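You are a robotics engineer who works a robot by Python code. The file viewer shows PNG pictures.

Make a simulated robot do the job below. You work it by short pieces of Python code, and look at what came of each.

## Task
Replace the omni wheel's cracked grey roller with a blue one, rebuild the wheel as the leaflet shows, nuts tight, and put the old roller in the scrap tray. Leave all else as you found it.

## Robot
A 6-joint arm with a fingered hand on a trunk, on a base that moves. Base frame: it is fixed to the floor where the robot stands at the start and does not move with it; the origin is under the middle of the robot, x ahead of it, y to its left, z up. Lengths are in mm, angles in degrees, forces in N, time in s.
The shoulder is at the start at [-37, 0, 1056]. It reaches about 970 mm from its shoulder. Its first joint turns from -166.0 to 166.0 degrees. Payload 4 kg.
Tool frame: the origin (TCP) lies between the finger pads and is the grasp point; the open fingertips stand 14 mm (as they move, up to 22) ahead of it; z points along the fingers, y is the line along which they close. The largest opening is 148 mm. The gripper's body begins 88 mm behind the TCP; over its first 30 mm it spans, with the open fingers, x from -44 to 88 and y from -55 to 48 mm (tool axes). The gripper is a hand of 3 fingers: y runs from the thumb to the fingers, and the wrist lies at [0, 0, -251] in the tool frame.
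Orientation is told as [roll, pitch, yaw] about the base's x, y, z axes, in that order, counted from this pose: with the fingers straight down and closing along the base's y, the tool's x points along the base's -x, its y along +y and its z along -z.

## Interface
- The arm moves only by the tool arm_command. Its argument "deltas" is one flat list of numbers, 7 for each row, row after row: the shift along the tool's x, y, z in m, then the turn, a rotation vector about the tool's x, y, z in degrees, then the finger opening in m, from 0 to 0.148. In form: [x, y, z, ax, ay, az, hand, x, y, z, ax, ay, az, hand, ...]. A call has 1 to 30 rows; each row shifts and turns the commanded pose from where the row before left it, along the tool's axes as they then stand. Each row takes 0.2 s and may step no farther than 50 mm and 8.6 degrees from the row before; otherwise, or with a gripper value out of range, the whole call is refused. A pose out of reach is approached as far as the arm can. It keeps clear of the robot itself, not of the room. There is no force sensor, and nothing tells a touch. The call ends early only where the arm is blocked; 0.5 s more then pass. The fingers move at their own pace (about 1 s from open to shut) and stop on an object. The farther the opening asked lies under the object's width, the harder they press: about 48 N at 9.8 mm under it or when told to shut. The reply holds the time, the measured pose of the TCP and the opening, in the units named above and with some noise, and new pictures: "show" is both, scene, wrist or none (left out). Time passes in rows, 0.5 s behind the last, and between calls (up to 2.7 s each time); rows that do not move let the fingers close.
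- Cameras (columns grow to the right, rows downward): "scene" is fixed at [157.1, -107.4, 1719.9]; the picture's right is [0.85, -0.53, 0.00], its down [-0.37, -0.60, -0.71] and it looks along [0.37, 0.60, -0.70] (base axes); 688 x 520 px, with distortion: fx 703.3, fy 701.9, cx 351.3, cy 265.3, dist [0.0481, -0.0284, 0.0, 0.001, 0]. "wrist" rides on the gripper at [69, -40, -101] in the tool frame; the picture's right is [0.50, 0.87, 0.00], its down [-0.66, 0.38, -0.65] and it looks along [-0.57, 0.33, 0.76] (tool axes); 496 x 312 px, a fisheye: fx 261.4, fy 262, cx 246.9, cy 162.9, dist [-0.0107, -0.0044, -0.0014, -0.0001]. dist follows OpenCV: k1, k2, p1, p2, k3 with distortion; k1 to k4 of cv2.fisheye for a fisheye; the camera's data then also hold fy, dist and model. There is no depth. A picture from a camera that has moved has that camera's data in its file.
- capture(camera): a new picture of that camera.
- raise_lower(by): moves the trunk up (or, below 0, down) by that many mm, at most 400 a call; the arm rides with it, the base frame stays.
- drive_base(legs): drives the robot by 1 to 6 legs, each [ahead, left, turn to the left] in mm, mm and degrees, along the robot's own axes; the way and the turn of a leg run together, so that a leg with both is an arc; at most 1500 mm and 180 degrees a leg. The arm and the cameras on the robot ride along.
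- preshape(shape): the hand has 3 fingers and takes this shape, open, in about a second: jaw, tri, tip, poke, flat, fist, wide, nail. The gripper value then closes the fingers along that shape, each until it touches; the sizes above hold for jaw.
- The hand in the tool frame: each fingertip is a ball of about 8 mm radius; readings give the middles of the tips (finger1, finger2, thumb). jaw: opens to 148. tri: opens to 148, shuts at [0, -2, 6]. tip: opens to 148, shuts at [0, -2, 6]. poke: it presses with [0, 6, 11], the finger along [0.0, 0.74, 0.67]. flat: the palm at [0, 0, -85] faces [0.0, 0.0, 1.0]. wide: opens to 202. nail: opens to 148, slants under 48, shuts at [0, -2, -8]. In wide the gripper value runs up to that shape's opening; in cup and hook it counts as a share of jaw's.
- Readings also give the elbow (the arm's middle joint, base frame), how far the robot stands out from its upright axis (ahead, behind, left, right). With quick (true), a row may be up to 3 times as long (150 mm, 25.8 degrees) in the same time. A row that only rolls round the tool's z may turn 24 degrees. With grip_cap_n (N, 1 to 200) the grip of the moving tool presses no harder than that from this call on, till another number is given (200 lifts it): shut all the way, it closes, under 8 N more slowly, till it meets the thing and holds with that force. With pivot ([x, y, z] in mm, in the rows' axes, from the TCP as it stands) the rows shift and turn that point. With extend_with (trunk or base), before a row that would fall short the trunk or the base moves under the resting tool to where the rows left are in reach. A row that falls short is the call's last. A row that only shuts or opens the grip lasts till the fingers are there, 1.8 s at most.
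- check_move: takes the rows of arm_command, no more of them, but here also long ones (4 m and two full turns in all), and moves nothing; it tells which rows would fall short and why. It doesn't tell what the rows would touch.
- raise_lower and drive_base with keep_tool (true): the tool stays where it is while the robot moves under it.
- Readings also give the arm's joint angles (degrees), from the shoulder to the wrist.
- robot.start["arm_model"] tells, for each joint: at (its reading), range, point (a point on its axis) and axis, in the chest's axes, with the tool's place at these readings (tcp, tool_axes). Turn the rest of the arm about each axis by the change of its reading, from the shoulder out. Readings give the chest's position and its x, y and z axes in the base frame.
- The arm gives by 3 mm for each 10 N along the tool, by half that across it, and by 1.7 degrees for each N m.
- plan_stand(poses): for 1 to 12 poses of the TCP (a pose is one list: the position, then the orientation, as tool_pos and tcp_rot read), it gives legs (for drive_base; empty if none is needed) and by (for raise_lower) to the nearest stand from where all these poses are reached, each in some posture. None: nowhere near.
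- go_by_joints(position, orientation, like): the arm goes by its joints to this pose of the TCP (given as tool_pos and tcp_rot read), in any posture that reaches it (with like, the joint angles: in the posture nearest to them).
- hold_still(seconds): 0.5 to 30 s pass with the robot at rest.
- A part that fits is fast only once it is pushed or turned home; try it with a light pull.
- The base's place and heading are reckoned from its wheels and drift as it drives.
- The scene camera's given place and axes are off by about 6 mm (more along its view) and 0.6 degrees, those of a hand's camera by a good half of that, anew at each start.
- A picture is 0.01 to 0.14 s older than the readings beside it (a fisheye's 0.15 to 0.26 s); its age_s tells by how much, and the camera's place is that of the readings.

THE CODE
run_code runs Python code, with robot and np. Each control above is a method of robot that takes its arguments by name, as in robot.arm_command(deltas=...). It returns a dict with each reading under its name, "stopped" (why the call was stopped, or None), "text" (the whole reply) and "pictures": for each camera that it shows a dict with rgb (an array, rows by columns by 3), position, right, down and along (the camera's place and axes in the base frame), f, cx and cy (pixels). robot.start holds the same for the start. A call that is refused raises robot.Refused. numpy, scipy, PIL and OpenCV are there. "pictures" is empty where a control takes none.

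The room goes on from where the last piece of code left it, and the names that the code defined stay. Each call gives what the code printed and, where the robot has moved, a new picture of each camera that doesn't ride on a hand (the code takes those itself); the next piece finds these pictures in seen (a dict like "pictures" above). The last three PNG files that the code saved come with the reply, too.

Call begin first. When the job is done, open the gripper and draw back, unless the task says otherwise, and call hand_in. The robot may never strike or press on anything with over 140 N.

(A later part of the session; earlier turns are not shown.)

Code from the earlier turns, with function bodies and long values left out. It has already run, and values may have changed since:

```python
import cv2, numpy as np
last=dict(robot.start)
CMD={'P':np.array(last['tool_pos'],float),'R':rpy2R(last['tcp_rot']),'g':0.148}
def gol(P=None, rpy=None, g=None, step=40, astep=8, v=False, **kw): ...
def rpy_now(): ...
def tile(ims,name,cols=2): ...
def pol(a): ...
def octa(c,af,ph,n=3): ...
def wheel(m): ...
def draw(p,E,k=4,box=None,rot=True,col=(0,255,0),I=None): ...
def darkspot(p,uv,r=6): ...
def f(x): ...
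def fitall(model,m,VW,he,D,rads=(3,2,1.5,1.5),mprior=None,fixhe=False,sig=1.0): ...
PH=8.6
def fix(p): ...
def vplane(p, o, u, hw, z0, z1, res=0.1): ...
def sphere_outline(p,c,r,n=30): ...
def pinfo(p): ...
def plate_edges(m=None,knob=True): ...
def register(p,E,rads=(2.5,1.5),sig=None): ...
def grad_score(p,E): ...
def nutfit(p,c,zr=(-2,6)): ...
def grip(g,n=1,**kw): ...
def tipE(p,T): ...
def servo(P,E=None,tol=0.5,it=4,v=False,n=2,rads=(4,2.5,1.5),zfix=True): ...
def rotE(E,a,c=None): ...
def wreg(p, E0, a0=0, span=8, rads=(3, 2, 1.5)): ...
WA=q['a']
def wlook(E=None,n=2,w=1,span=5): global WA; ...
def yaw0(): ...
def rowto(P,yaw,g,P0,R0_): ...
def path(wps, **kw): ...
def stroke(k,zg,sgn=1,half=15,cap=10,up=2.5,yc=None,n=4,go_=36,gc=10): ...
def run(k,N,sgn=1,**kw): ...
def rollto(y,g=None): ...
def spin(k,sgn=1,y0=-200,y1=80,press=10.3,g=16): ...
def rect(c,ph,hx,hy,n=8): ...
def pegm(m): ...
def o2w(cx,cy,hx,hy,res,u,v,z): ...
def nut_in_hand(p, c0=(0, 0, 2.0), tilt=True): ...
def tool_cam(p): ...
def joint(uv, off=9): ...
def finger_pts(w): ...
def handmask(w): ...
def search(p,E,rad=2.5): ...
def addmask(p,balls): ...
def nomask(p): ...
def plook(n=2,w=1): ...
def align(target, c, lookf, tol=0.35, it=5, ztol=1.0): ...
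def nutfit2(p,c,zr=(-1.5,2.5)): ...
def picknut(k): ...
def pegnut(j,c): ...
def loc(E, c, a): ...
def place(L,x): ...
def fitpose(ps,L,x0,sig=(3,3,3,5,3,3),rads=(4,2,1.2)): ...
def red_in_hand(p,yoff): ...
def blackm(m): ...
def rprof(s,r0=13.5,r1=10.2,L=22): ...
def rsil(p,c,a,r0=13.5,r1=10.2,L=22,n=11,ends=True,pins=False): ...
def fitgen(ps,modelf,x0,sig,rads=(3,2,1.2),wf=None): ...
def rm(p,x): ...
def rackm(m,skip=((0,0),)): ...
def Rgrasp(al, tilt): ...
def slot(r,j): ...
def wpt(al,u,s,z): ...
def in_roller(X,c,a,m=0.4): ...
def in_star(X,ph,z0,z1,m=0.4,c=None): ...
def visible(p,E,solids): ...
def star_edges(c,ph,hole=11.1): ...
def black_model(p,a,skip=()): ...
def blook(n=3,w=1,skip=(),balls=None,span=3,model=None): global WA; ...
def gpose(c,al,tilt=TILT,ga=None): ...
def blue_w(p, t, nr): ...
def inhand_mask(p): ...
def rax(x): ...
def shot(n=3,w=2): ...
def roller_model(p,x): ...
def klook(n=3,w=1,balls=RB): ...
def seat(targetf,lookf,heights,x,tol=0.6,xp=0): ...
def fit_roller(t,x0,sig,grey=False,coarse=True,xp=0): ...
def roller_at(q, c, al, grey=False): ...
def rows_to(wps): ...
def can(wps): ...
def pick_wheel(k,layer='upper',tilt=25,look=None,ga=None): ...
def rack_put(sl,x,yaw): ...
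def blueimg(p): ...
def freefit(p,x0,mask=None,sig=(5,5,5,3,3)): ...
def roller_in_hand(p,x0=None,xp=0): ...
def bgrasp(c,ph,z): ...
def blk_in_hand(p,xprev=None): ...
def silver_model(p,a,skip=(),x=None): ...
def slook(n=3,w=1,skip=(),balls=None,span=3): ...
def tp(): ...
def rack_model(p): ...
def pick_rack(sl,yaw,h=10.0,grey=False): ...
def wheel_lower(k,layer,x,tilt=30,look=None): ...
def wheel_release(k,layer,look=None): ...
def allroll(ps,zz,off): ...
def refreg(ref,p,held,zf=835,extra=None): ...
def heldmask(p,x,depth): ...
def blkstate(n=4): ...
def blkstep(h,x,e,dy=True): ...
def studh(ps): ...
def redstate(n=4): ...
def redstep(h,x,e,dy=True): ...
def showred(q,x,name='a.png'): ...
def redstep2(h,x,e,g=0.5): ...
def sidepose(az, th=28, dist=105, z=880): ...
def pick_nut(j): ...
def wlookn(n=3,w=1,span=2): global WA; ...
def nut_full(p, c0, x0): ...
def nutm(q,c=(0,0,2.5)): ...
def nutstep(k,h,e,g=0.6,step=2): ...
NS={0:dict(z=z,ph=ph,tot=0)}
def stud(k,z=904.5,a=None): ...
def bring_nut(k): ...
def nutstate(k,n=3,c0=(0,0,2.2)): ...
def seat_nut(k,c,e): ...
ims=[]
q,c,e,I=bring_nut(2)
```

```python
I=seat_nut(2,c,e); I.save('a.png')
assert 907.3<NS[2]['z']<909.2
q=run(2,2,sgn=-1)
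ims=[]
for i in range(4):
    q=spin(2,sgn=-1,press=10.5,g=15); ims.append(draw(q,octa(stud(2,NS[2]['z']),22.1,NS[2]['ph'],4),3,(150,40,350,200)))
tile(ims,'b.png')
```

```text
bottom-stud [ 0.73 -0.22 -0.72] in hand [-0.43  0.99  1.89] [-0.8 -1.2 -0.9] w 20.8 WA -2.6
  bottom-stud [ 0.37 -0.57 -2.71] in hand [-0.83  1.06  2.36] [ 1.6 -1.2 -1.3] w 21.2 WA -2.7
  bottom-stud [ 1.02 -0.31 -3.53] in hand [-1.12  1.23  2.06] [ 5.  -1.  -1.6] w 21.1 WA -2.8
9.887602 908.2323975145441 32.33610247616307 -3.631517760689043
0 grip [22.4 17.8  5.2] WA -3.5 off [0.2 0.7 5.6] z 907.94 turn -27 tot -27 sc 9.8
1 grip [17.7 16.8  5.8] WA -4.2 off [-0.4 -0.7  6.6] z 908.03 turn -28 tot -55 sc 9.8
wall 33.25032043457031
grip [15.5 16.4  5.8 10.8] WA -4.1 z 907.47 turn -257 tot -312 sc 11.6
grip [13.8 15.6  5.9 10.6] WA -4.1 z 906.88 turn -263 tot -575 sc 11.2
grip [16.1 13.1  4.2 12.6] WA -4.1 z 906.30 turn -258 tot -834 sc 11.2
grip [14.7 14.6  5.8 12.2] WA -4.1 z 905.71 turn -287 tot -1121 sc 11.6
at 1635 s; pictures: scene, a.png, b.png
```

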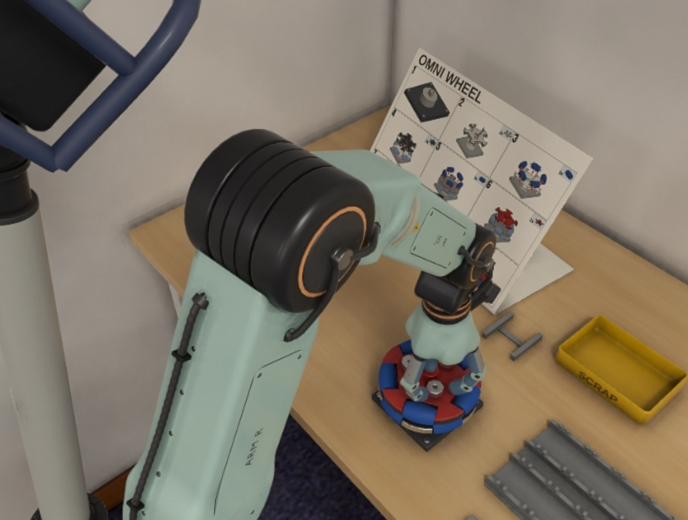

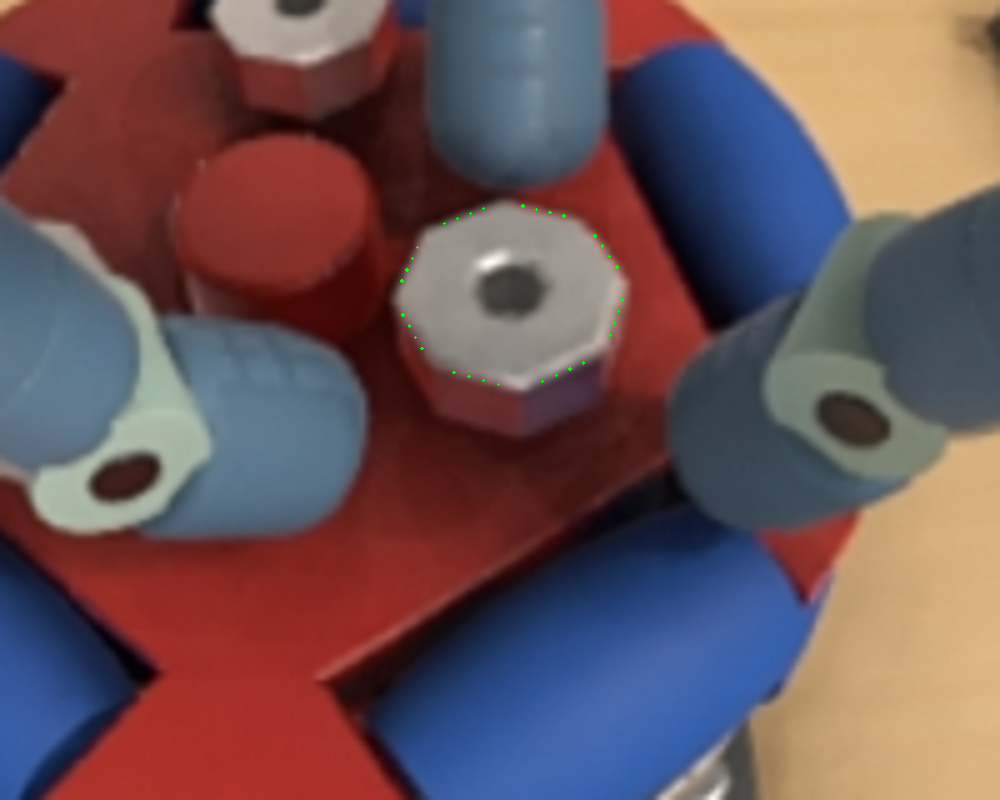

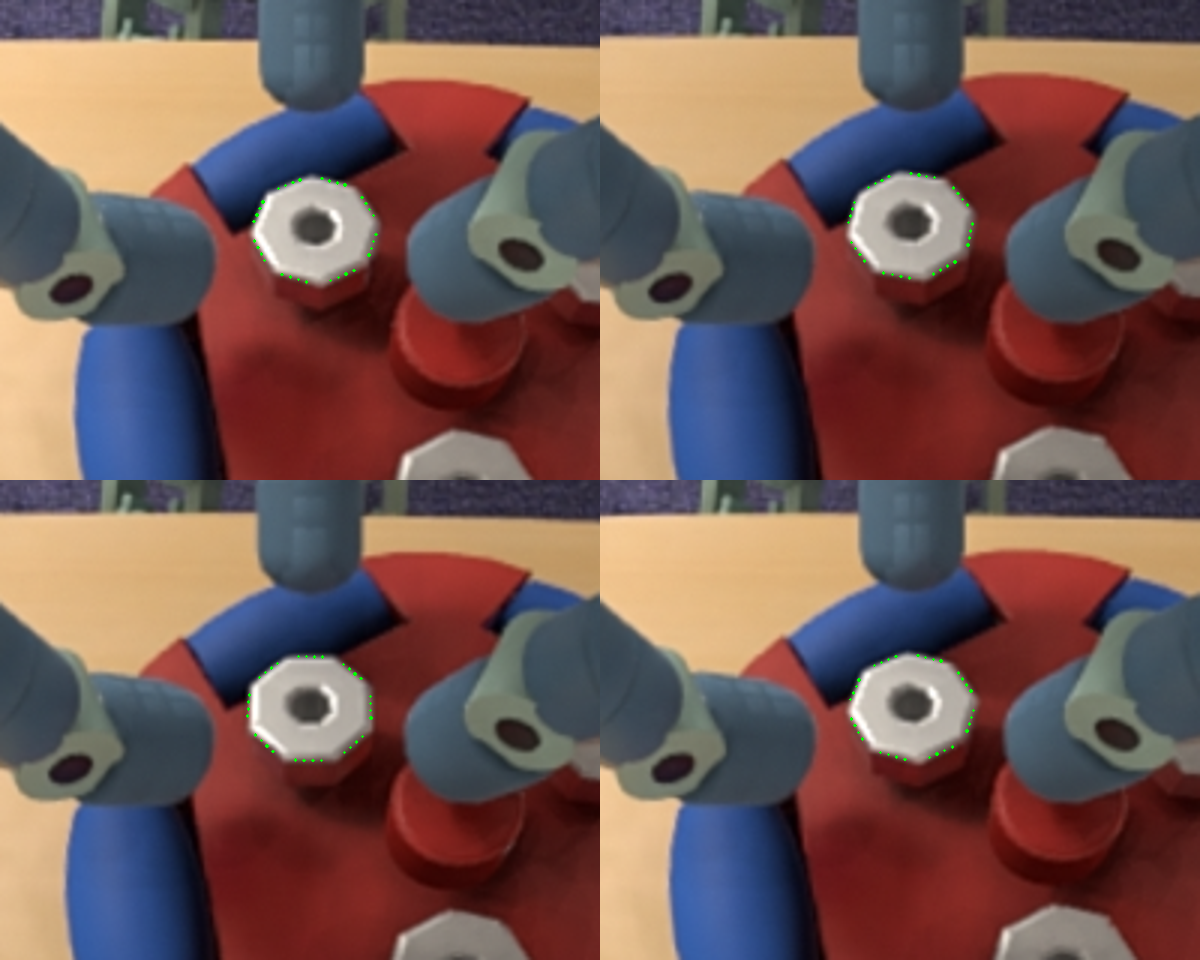

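```python
ims=[]
for k in (2,0):
    gol(np.r_[CMD['P'][:2],926]); gol(stud(k,926))
    q=spin(k,sgn=-1,press=10.5,g=15); ims.append(draw(q,octa(stud(k,NS[k]['z']),22.1,NS[k]['ph'],4),3,(150,40,350,200)))
tile(ims,'b.png'); print(NS)
```

```text
grip [15.1 12.3  4.4 12.2] WA -4.2 z 905.23 turn -246 tot -1367 sc 11.7
grip [14.9 14.5  6.3 12.1] WA -4.4 z 905.23 turn -280 tot -1413 sc 11.2
{0: {'z': np.float64(905.2253542052154), 'ph': np.float64(27.13739994842958), 'tot': np.float64(-1413.4898623915915)}, 1: {'z': np.float64(904.8450974725856), 'ph': np.float64(1.7815944897531923), 'tot': np.float64(-1118.4544098256729)}, 2: {'z': np.float64(905.2318243042359), 'ph': np.float64(15.293509607308172), 'tot': np.float64(-1367.042592868855)}}
at 1657 s; pictures: scene, b.png
```

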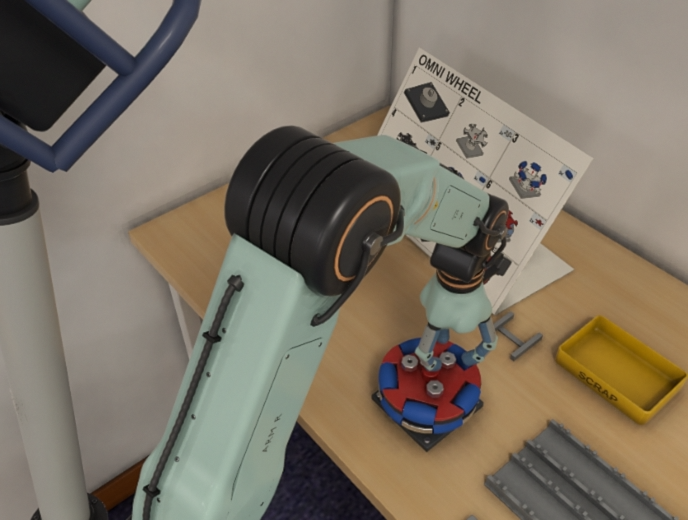

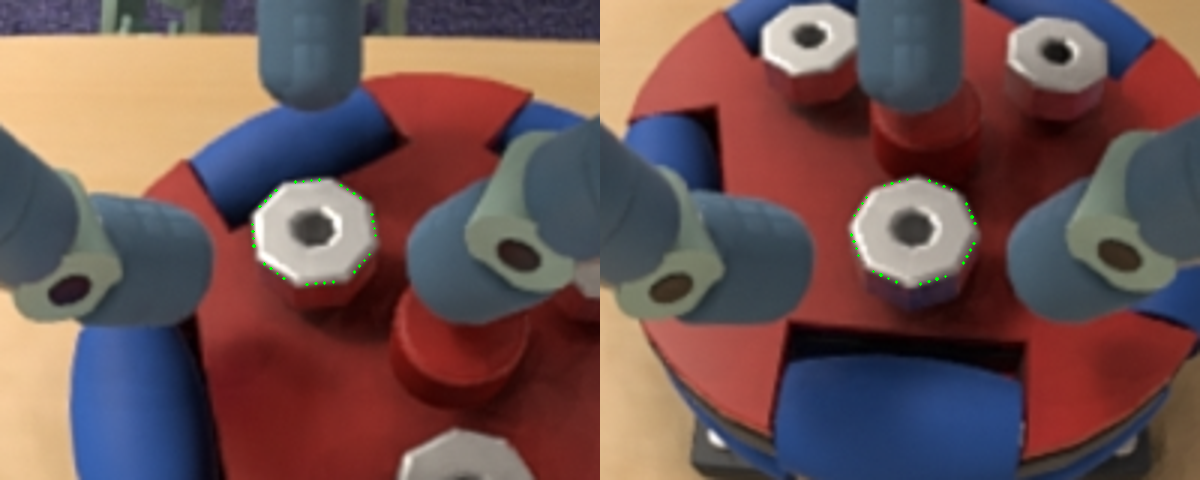

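```python
def tonut(k):
    gol(np.r_[CMD['P'][:2],928],g=36,step=10); gol(stud(k,928)); rollto(yaw0()); q=wlook(); gol(stud(k,NS[k]['z']+10),step=6); q=wlook(); gol(stud(k,NS[k]['z']+6),step=4)
    q=wlook(n=3); sc_,z,ph=nutfit2(q,stud(k,NS[k]['z']-0.5)); print('nut',k,'z %.2f ph %.1f rel %.1f'%(z,ph,(ph-PH-WA+22.5)%45-22.5),'WA %.1f'%WA); NS[k].update(z=z,ph=ph); return q
q=tonut(0)
q=run(0,4,sgn=-1,cap=12)
draw(q,octa(stud(0,NS[0]['z']),22.1,NS[0]['ph'],4),5,(150,40,350,200)).save('a.png')
```

```text
nut 0 z 904.50 ph 28.6 rel -21.2 WA -3.9
0 grip [21.1 17.   5. ] WA -4.6 off [-0.5  0.4  5.9] z 904.56 turn -28 tot -1442 sc 9.6
1 grip [21.6 17.   5.2] WA -4.4 off [0.  0.1 5.8] z 904.47 turn -29 tot -1471 sc 9.4
2 grip [20.6 16.9  4.9] WA -4.9 off [ 0.3 -0.1  6.2] z 904.46 turn -24 tot -1495 sc 9.3
3 grip [20.7 17.8  5.1] WA -4.9 off [-0.  -0.4  5.1] z 904.28 turn -30 tot -1526 sc 9.7
wall 156.31085181236267
at 1689 s; pictures: scene, a.png
```

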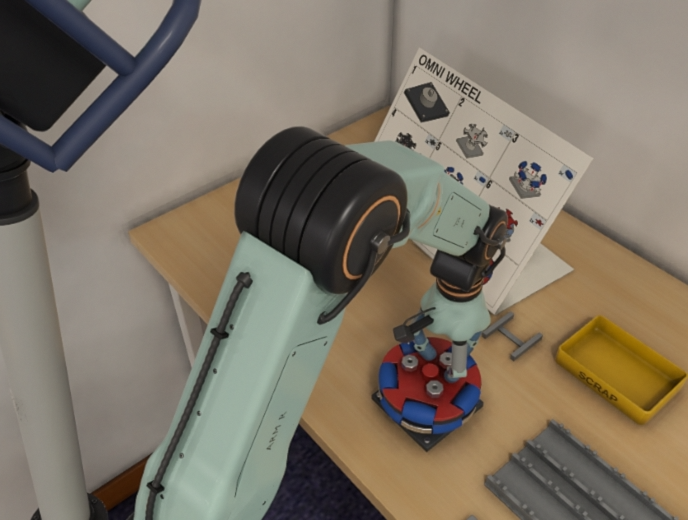

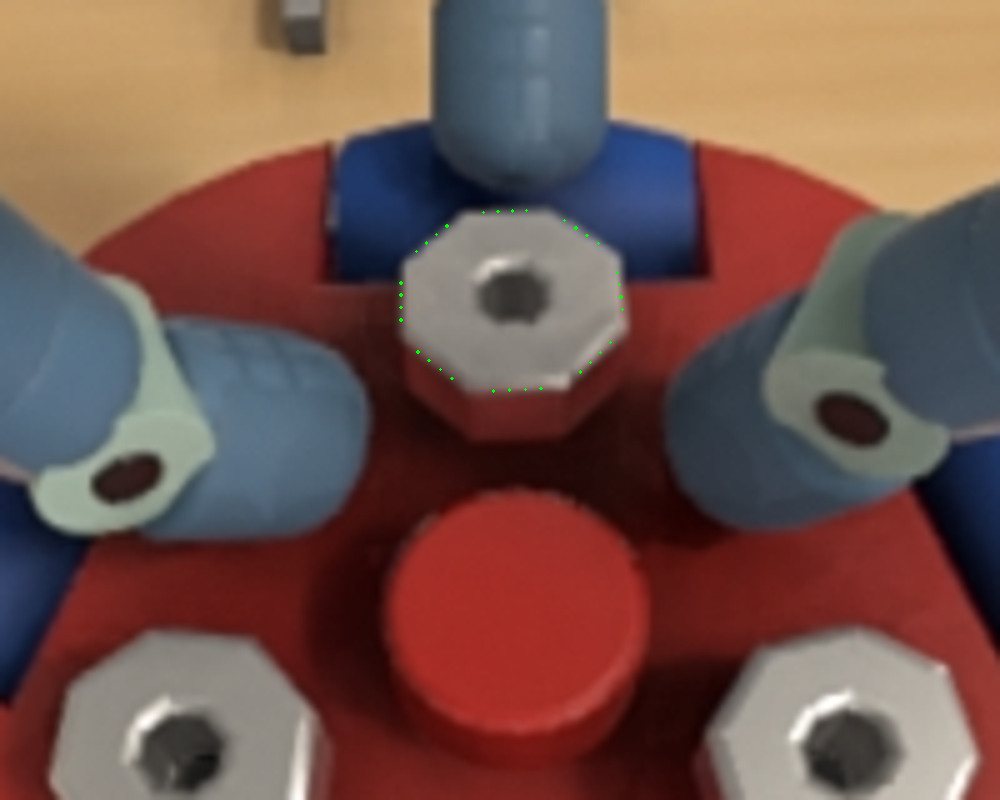

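```python
def until(k,N,cap=12,lim=17):
    for i in range(N):
        t0=NS[k]['tot']; a0=WA; q=run(k,1,sgn=-1,cap=cap)
        if abs(NS[k]['tot']-t0-(WA-a0))<lim: print('resists'); break
    return q
q=until(0,4)
draw(q,octa(stud(0,NS[0]['z']),22.1,NS[0]['ph'],4),5,(150,40,350,200)).save('a.png')
```

```text
0 grip [22.7 17.8  5.1] WA -4.3 off [-0.3  0.2  6.4] z 904.30 turn -30 tot -1555 sc 9.5
wall 36.65689730644226
0 grip [21.3 16.4  5.4] WA -4.8 off [0.5 0.4 6.6] z 904.11 turn -28 tot -1583 sc 9.6
wall 23.950567483901978
0 grip [22.4 18.   4.8] WA -4.8 off [-0.2 -0.5  6.3] z 904.22 turn -30 tot -1613 sc 9.7
wall 29.66693115234375
0 grip [21.5 17.1  4.7] WA -3.8 off [-0.2 -0.1  5.6] z 903.95 turn -26 tot -1639 sc 9.5
wall 28.98943591117859
at 1717 s; pictures: scene, a.png
```

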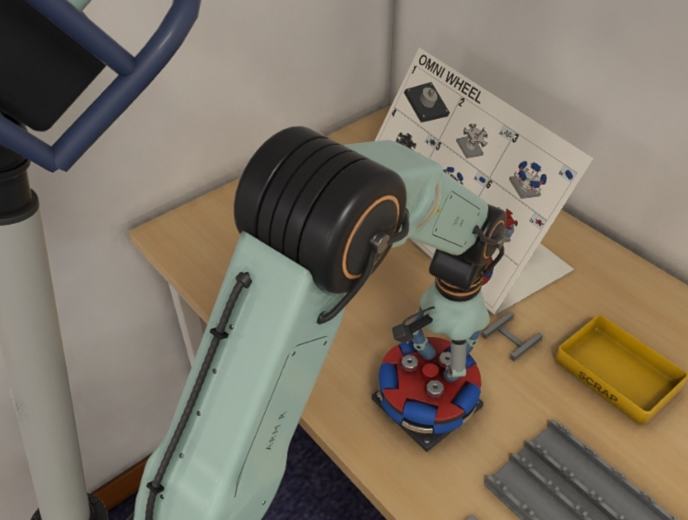

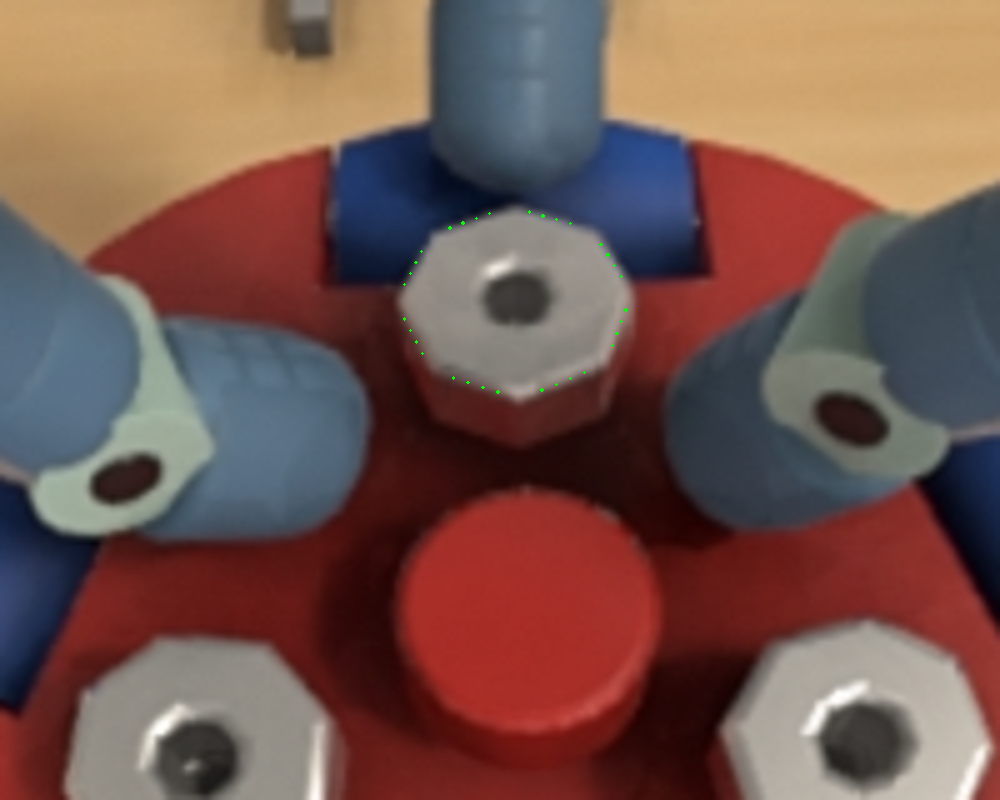

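```python
q=until(0,4)
draw(q,octa(stud(0,NS[0]['z']),22.1,NS[0]['ph'],4),5,(150,40,350,200)).save('a.png')
```

```text
0 grip [22.5 17.8  5.3] WA -3.8 off [-0.3 -0.1  6.5] z 903.80 turn -27 tot -1666 sc 9.4
wall 28.385468244552612
0 grip [17.8 13.2  3.9] WA -3.9 off [ 0.2 -0.2  6.1] z 903.73 turn -31 tot -1697 sc 9.3
wall 30.729970455169678
0 grip [22.  17.3  5.3] WA -3.8 off [0.2 0.1 5.9] z 903.82 turn -21 tot -1718 sc 9.6
wall 29.580758810043335
0 grip [21.5 16.3  4.9] WA -3.9 off [ 0.1 -0.1  5.5] z 903.85 turn -26 tot -1743 sc 9.6
wall 29.50911808013916
at 1745 s; pictures: scene, a.png
```

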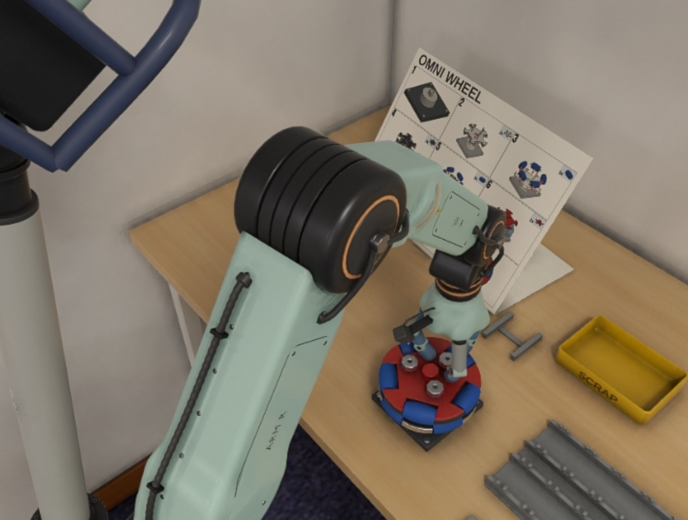

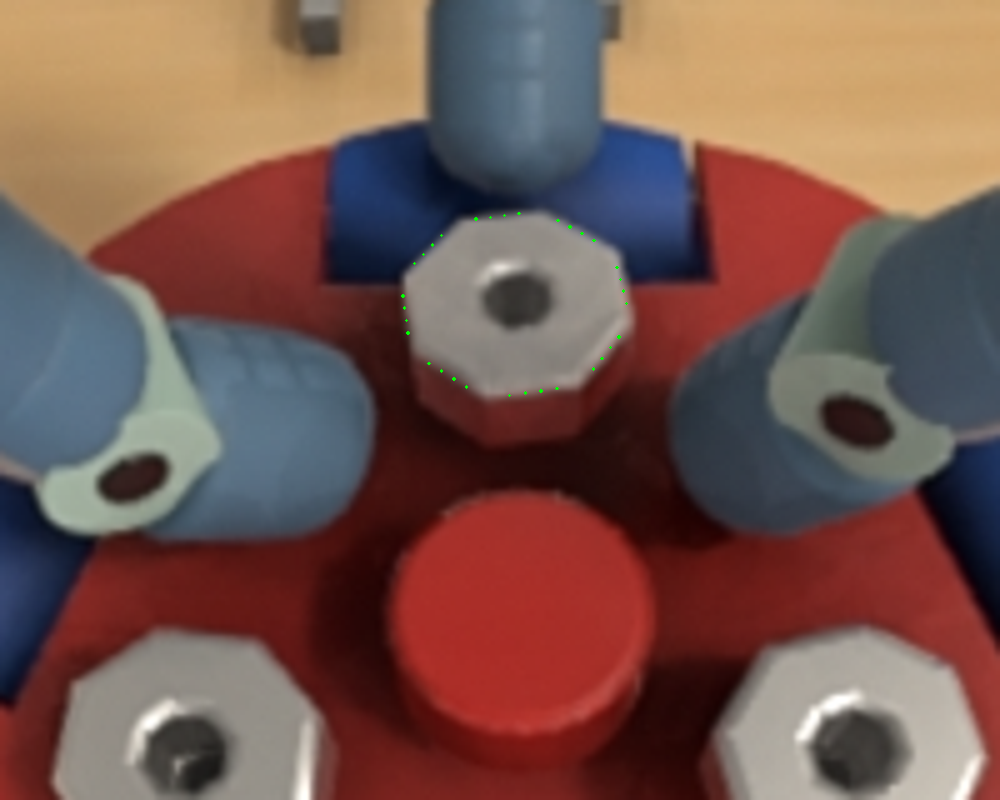

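```python
q=until(0,4)
draw(q,octa(stud(0,NS[0]['z']),22.1,NS[0]['ph'],4),5,(150,40,350,200)).save('a.png')
```

```text
0 grip [23.  16.9  4.7] WA -4.8 off [-0.2  0.8  6.3] z 903.66 turn -15 tot -1759 sc 9.4
wall 27.425328016281128
resists
at 1752 s; pictures: scene, a.png
```

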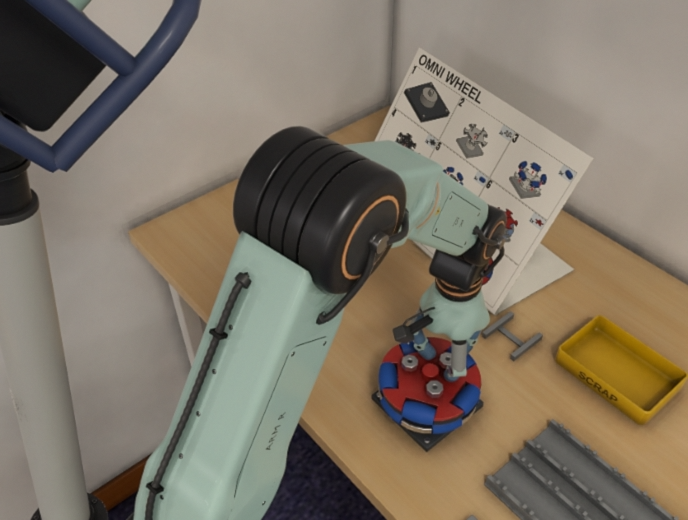

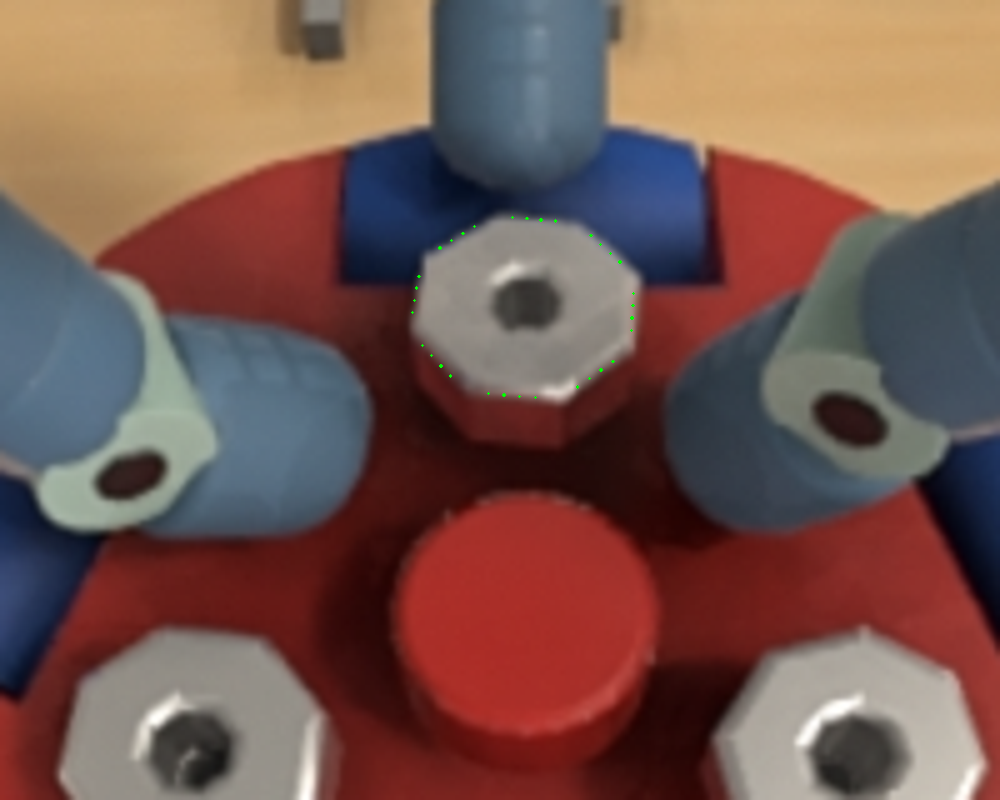

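```python
def rel(k): return (NS[k]['ph']-PH-WA+22.5)%45-22.5
print(rel(0))
for i in range(3):
    q=run(0,1,sgn=-1,cap=25); print('rel %.1f'%rel(0))
draw(q,octa(stud(0,NS[0]['z']),22.1,NS[0]['ph'],4),5,(150,40,350,200)).save('a.png')
```

```text
-5.6077864445878305
0 grip [22.1 16.4  4.2] WA -3.8 off [ 0.4 -0.3  6.7] z 903.80 turn -13 tot -1772 sc 9.8
wall 25.381837606430054
rel -20.0
0 grip [18.2 16.3  5.1] WA -4.2 off [0.7 0.3 5. ] z 903.74 turn -14 tot -1786 sc 9.6
wall 31.156449794769287
rel 11.4
0 grip [22.7 15.9  3.8] WA -5.1 off [-0.8  0.5  5.7] z 903.95 turn -11 tot -1797 sc 9.8
wall 24.400325536727905
rel 1.4
at 1775 s; pictures: scene, a.png
```

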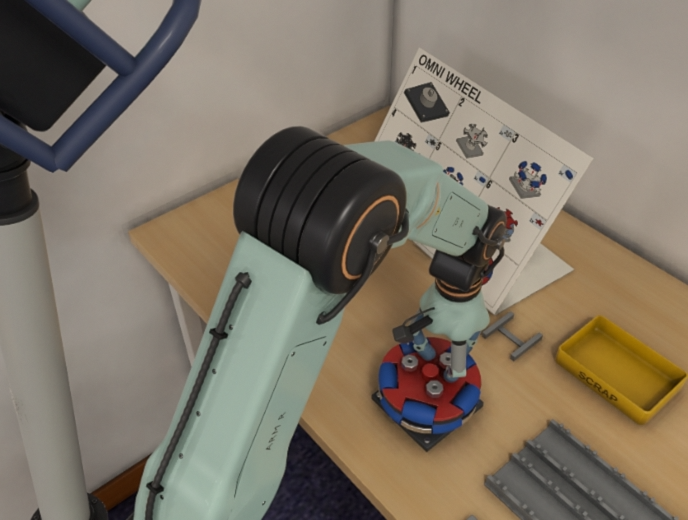

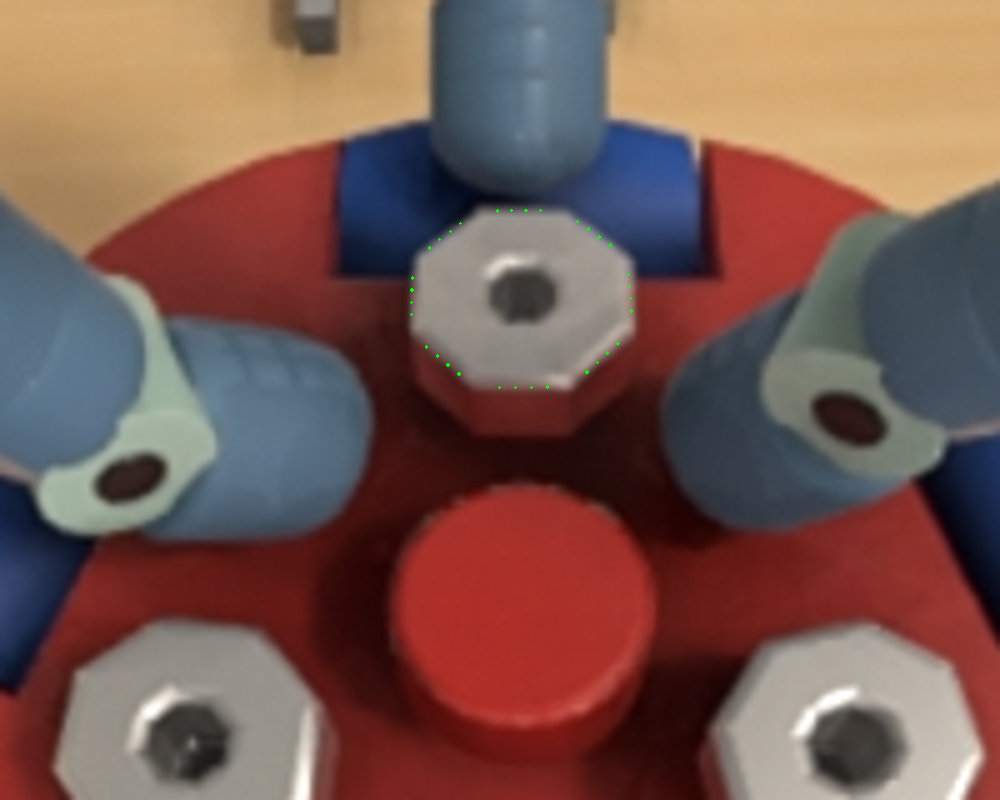

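```python
def tstroke(k,cap=25,dz=0,**kw):
    S=NS[k]; r0=rel(k)
    w=stroke(k,S['z']+3.5+dz,-1,cap=cap,**kw); q=wlook(n=3); sc_,z,ph2=nutfit2(q,stud(k,S['z']-0.5))
    S['ph']=ph2; S['z']=0.5*S['z']+0.5*z; d=(rel(k)-r0+36)%45-36; S['tot']+=d
    print('nut',k,'cap',cap,'grip',w.round(1),'WA %.1f'%WA,'z %.2f turn %.1f rel %.1f tot %.0f sc %.1f'%(z,d,rel(k),S['tot'],sc_)); return q,d
for i in range(4):
    q,d=tstroke(0)
draw(q,octa(stud(0,NS[0]['z']),22.1,NS[0]['ph'],4),5,(150,40,350,200)).save('a.png')
```

```text
nut 0 cap 25 grip [22.8 16.6  4.5] WA -4.9 z 903.83 turn -2.1 rel -0.6 tot -1799 sc 9.9
nut 0 cap 25 grip [22.5 16.5  5. ] WA -5.3 z 903.81 turn -0.3 rel -0.9 tot -1799 sc 9.9
nut 0 cap 25 grip [14.5 13.2  4.9] WA -5.2 z 903.90 turn 0.1 rel -0.8 tot -1799 sc 9.6
nut 0 cap 25 grip [21.4 16.7  5.1] WA -5.3 z 903.91 turn -0.6 rel -1.4 tot -1800 sc 10.0
at 1803 s; pictures: scene, a.png
```

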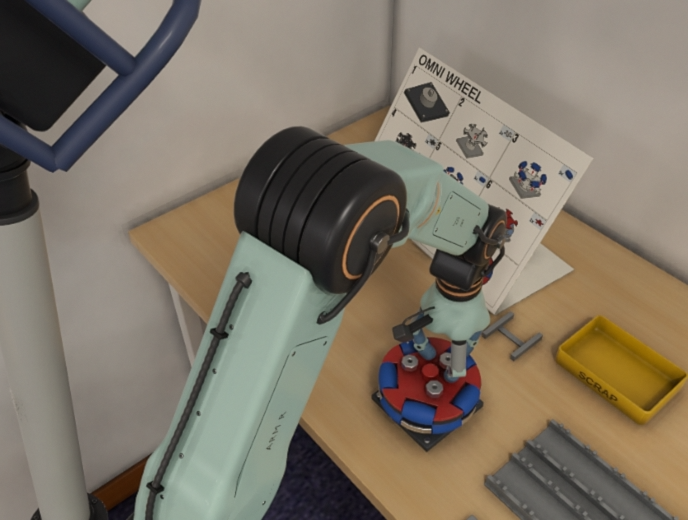

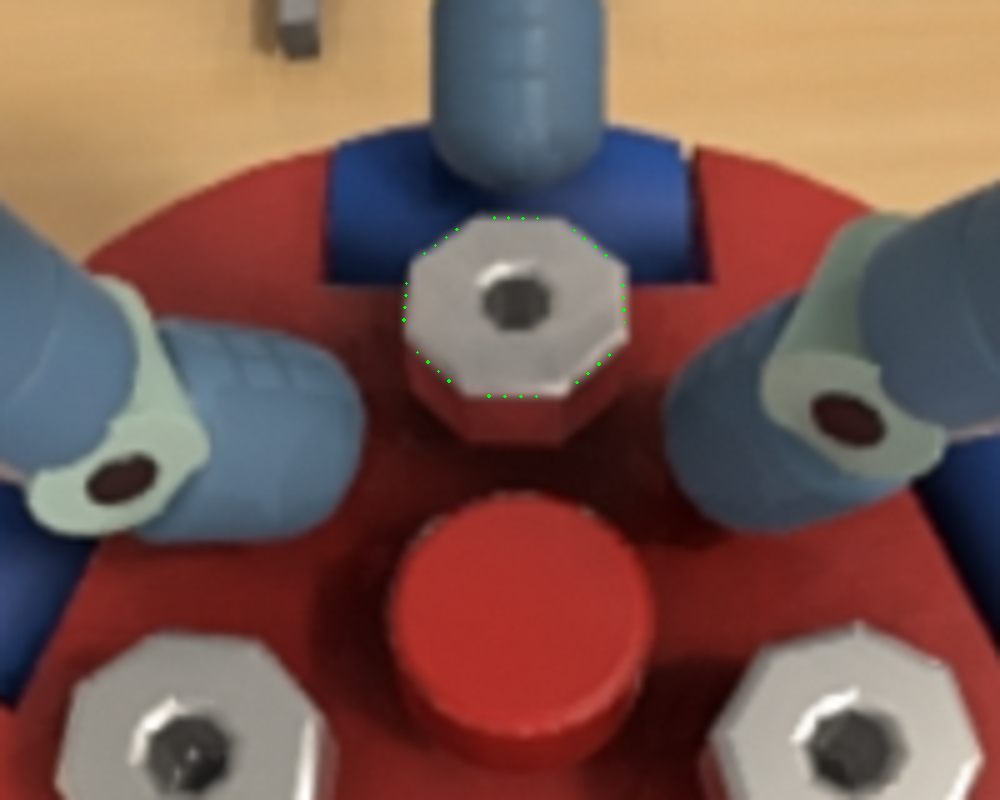

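```python
gol(np.r_[CMD['P'][:2],928],g=36,step=8); gol(stud(1,928))
ims=[]
for i in range(2):
    q=spin(1,sgn=-1,press=10.5,g=15); ims.append(draw(q,octa(stud(1,NS[1]['z']),22.1,NS[1]['ph'],4),3,(150,40,350,200)))
q=tonut(1); q=until(1,4)
ims.append(draw(q,octa(stud(1,NS[1]['z']),22.1,NS[1]['ph'],4),3,(150,40,350,200))); tile(ims,'b.png')
```

```text
grip [14.4 14.7  6.2 12.1] WA -5.4 z 904.16 turn -288 tot -1407 sc 11.8
grip [15.3 15.3  5.6 10.8] WA -5.4 z 903.83 turn -253 tot -1659 sc 11.7
nut 1 z 904.60 ph 2.9 rel -0.5 WA -5.3
0 grip [20.4 16.9  5.2] WA -5.1 off [-0.8  0.3  5.7] z 904.62 turn -27 tot -1687 sc 10.8
wall 17.548224449157715
0 grip [21.1 16.5  4.9] WA -5.2 off [ 0.6 -0.1  6.2] z 904.57 turn -27 tot -1713 sc 10.7
wall 16.320830821990967
0 grip [24.2 17.5  4.2] WA -5.2 off [-0.5  0.1  5.9] z 904.54 turn -3 tot -1717 sc 10.5
wall 13.30495309829712
resists
at 1849 s; pictures: scene, b.png
```

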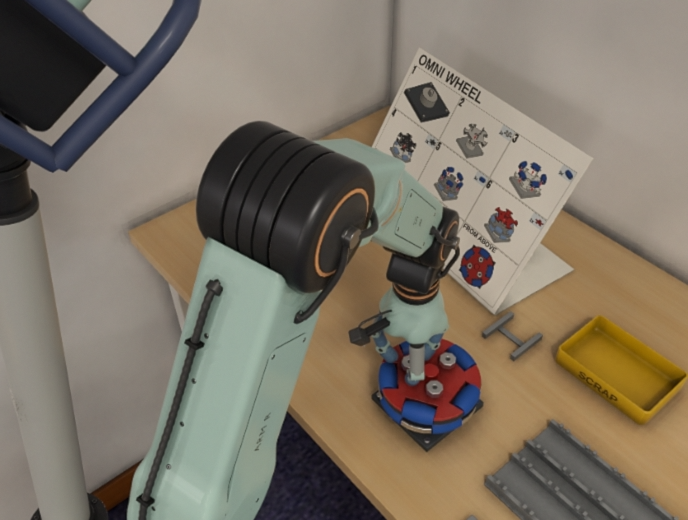

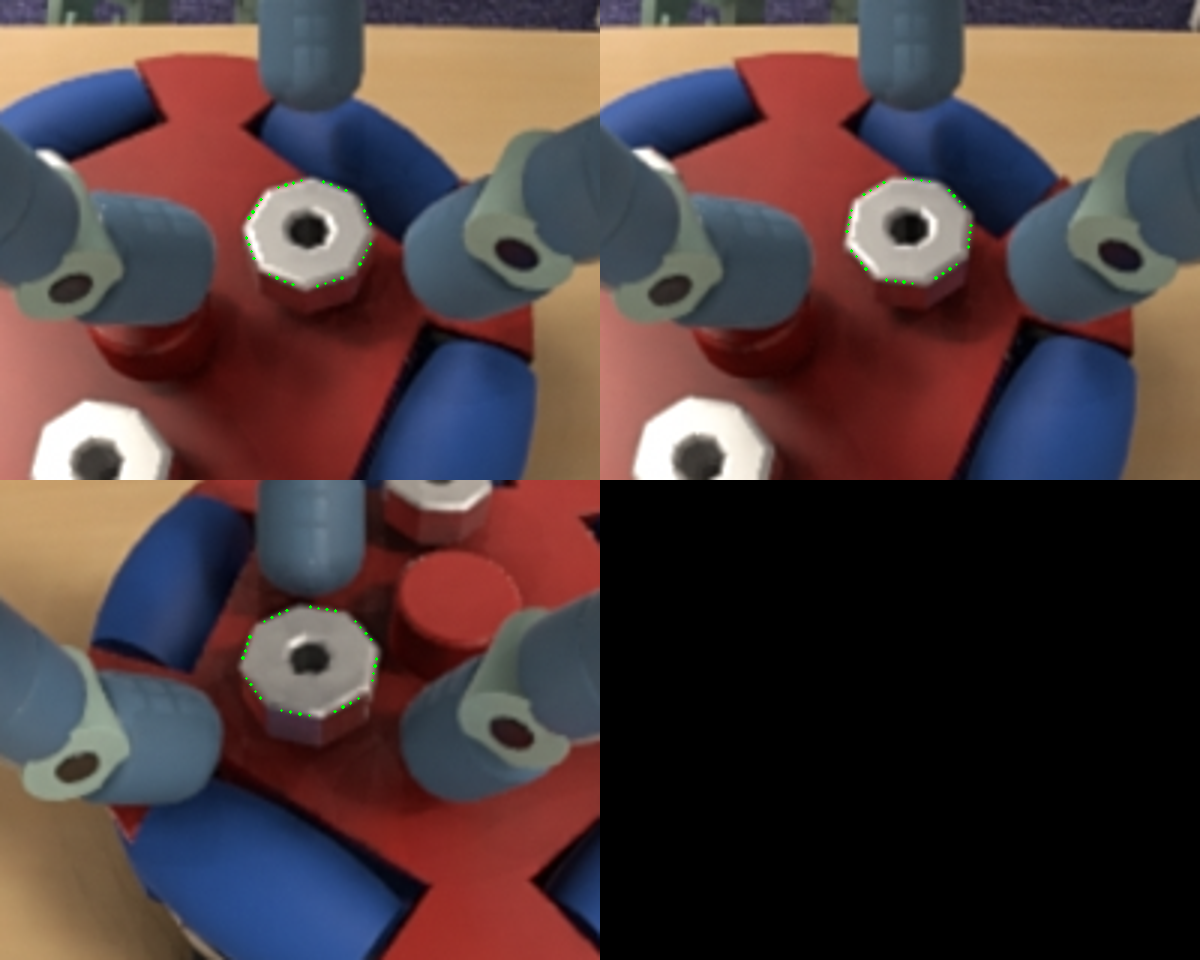

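```python
print(rel(1)); NS[1]['z']=904.2
def tighten(k,N=8,dz=-0.5):
    small=0
    for i in range(N):
        NS[k]['z']=min(NS[k]['z'],904.3); q,d=tstroke(k,dz=dz)
        small=small+1 if abs(d)<1.5 else 0
        if small>=2: print('stopped'); break
    return q
q=tighten(1)
draw(q,octa(stud(1,NS[1]['z']),22.1,NS[1]['ph'],4),5,(150,40,350,200)).save('a.png')
```

```text
-12.741367818638267
nut 1 cap 25 grip [20.  16.2  5. ] WA -5.1 z 904.66 turn -25.8 rel 6.5 tot -1743 sc 10.8
nut 1 cap 25 grip [21.6 17.   5.1] WA -5.1 z 904.47 turn -5.2 rel 1.3 tot -1748 sc 10.6
nut 1 cap 25 grip [21.5 16.2  5.2] WA -5.1 z 904.60 turn -1.4 rel -0.1 tot -1749 sc 10.8
nut 1 cap 25 grip [21.5 16.3  4.6] WA -5.2 z 904.56 turn -7.5 rel -7.6 tot -1757 sc 10.5
nut 1 cap 25 grip [17.7 16.3  5.8] WA -5.2 z 904.53 turn -0.5 rel -8.1 tot -1757 sc 10.6
nut 1 cap 25 grip [22.1 15.9  4.7] WA -5.1 z 904.50 turn -6.0 rel -14.1 tot -1763 sc 10.4
nut 1 cap 25 grip [21.  16.6  4.7] WA -5.4 z 904.46 turn -0.7 rel -14.8 tot -1764 sc 10.9
nut 1 cap 25 grip [21.5 16.3  5. ] WA -5.2 z 904.51 turn -0.9 rel -15.7 tot -1765 sc 10.9
stopped
at 1905 s; pictures: scene, a.png
```

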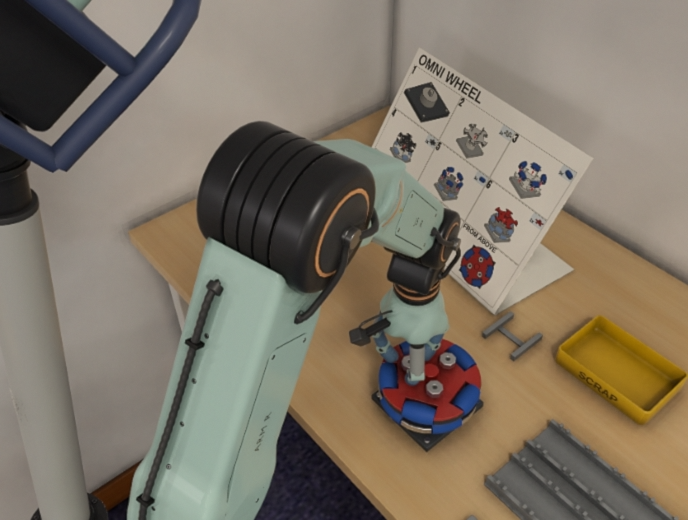

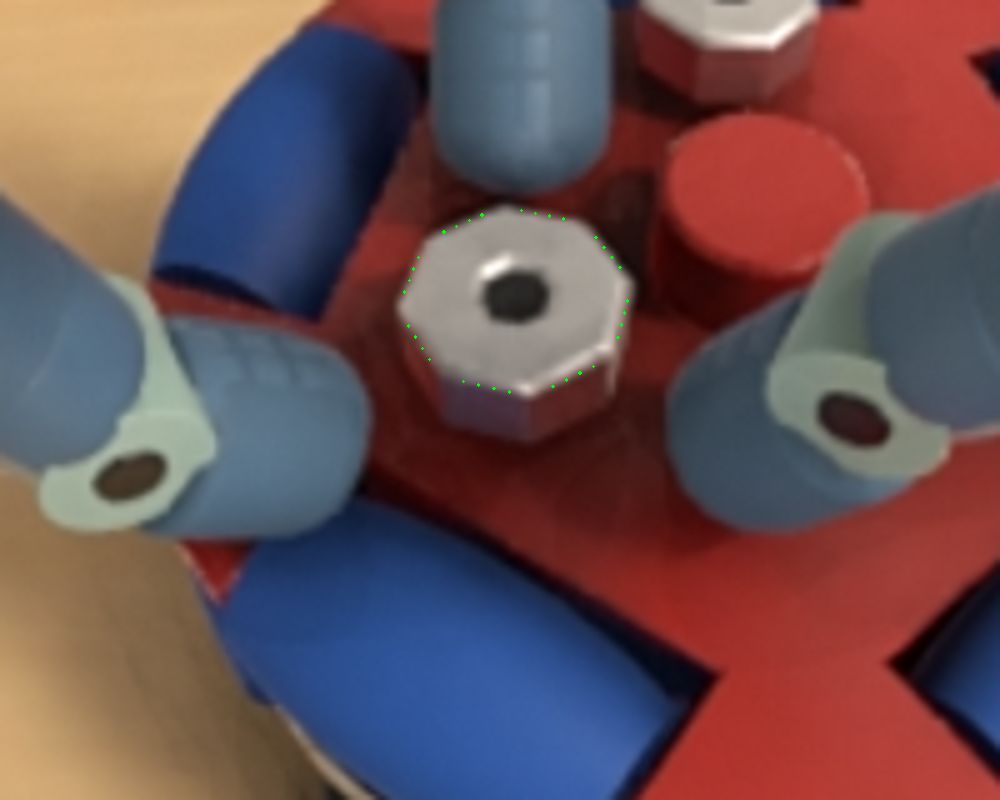

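```python
for cap_,dz in ((25,-2),(35,-2),(35,-2)):
    NS[1]['z']=904.2; q,d=tstroke(1,cap=cap_,dz=dz,up=4.5)
draw(q,octa(stud(1,NS[1]['z']),22.1,NS[1]['ph'],4),5,(150,40,350,200)).save('a.png')
```

```text
nut 1 cap 25 grip [18.1 14.9  5.1] WA -5.3 z 904.44 turn -16.2 rel 13.1 tot -1781 sc 10.5
nut 1 cap 35 grip [21.2 15.5  4.6] WA -5.4 z 904.43 turn 1.9 rel 15.1 tot -1779 sc 10.8
nut 1 cap 35 grip [22.3 15.9  4.3] WA -5.3 z 904.45 turn -1.4 rel 13.7 tot -1780 sc 10.5
at 1924 s; pictures: scene, a.png
```

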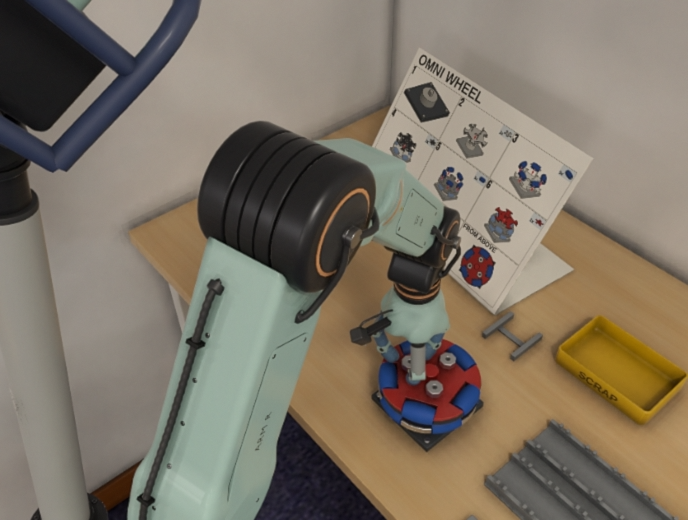

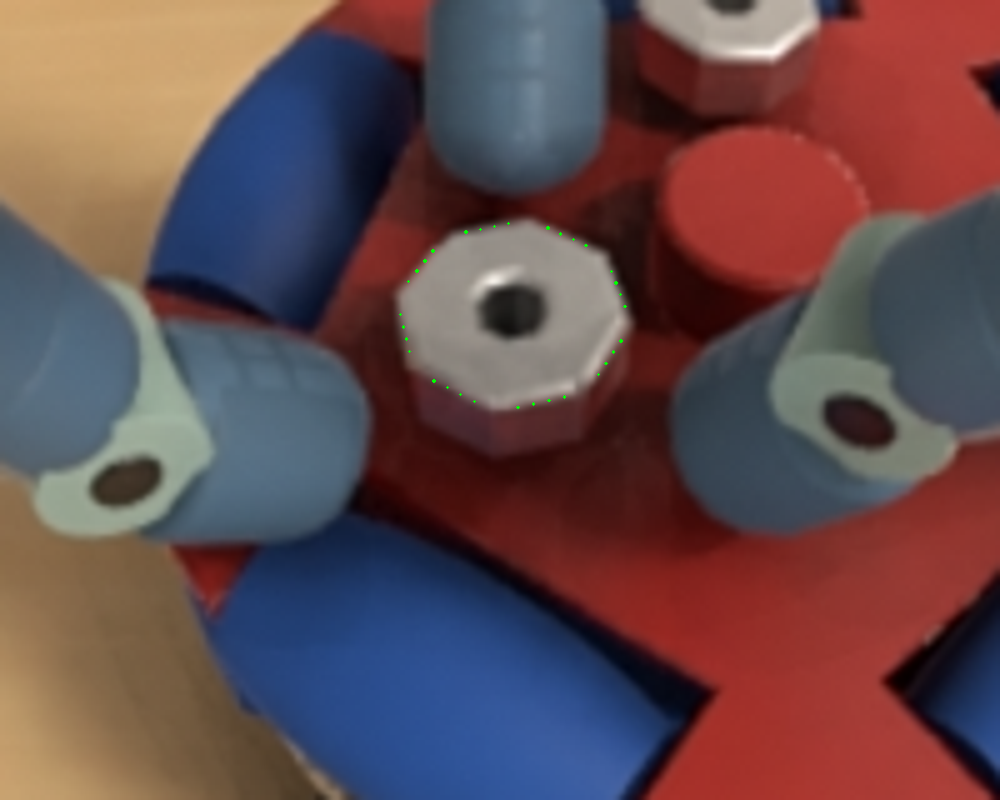

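```python
for cap_,dz,half in ((25,-2,15),(25,-2.5,18),(20,-2,18),(30,-2.5,18)):
    NS[1]['z']=904.2; q,d=tstroke(1,cap=cap_,dz=dz,up=4.5,half=half,n=5)
draw(q,octa(stud(1,NS[1]['z']),22.1,NS[1]['ph'],4),5,(150,40,350,200)).save('a.png')
```

```text
nut 1 cap 25 grip [23.7 16.2  4.3] WA -5.4 z 904.42 turn -6.0 rel 7.7 tot -1786 sc 10.7
nut 1 cap 25 grip [16.6 14.6  4.7] WA -5.3 z 904.52 turn -0.6 rel 7.1 tot -1787 sc 10.7
nut 1 cap 20 grip [16.6 15.5  5.6] WA -5.4 z 904.63 turn -0.0 rel 7.1 tot -1787 sc 10.8
nut 1 cap 30 grip [16.5 13.9  4.4] WA -5.3 z 904.47 turn -0.1 rel 7.0 tot -1787 sc 10.8
at 1950 s; pictures: scene, a.png
```

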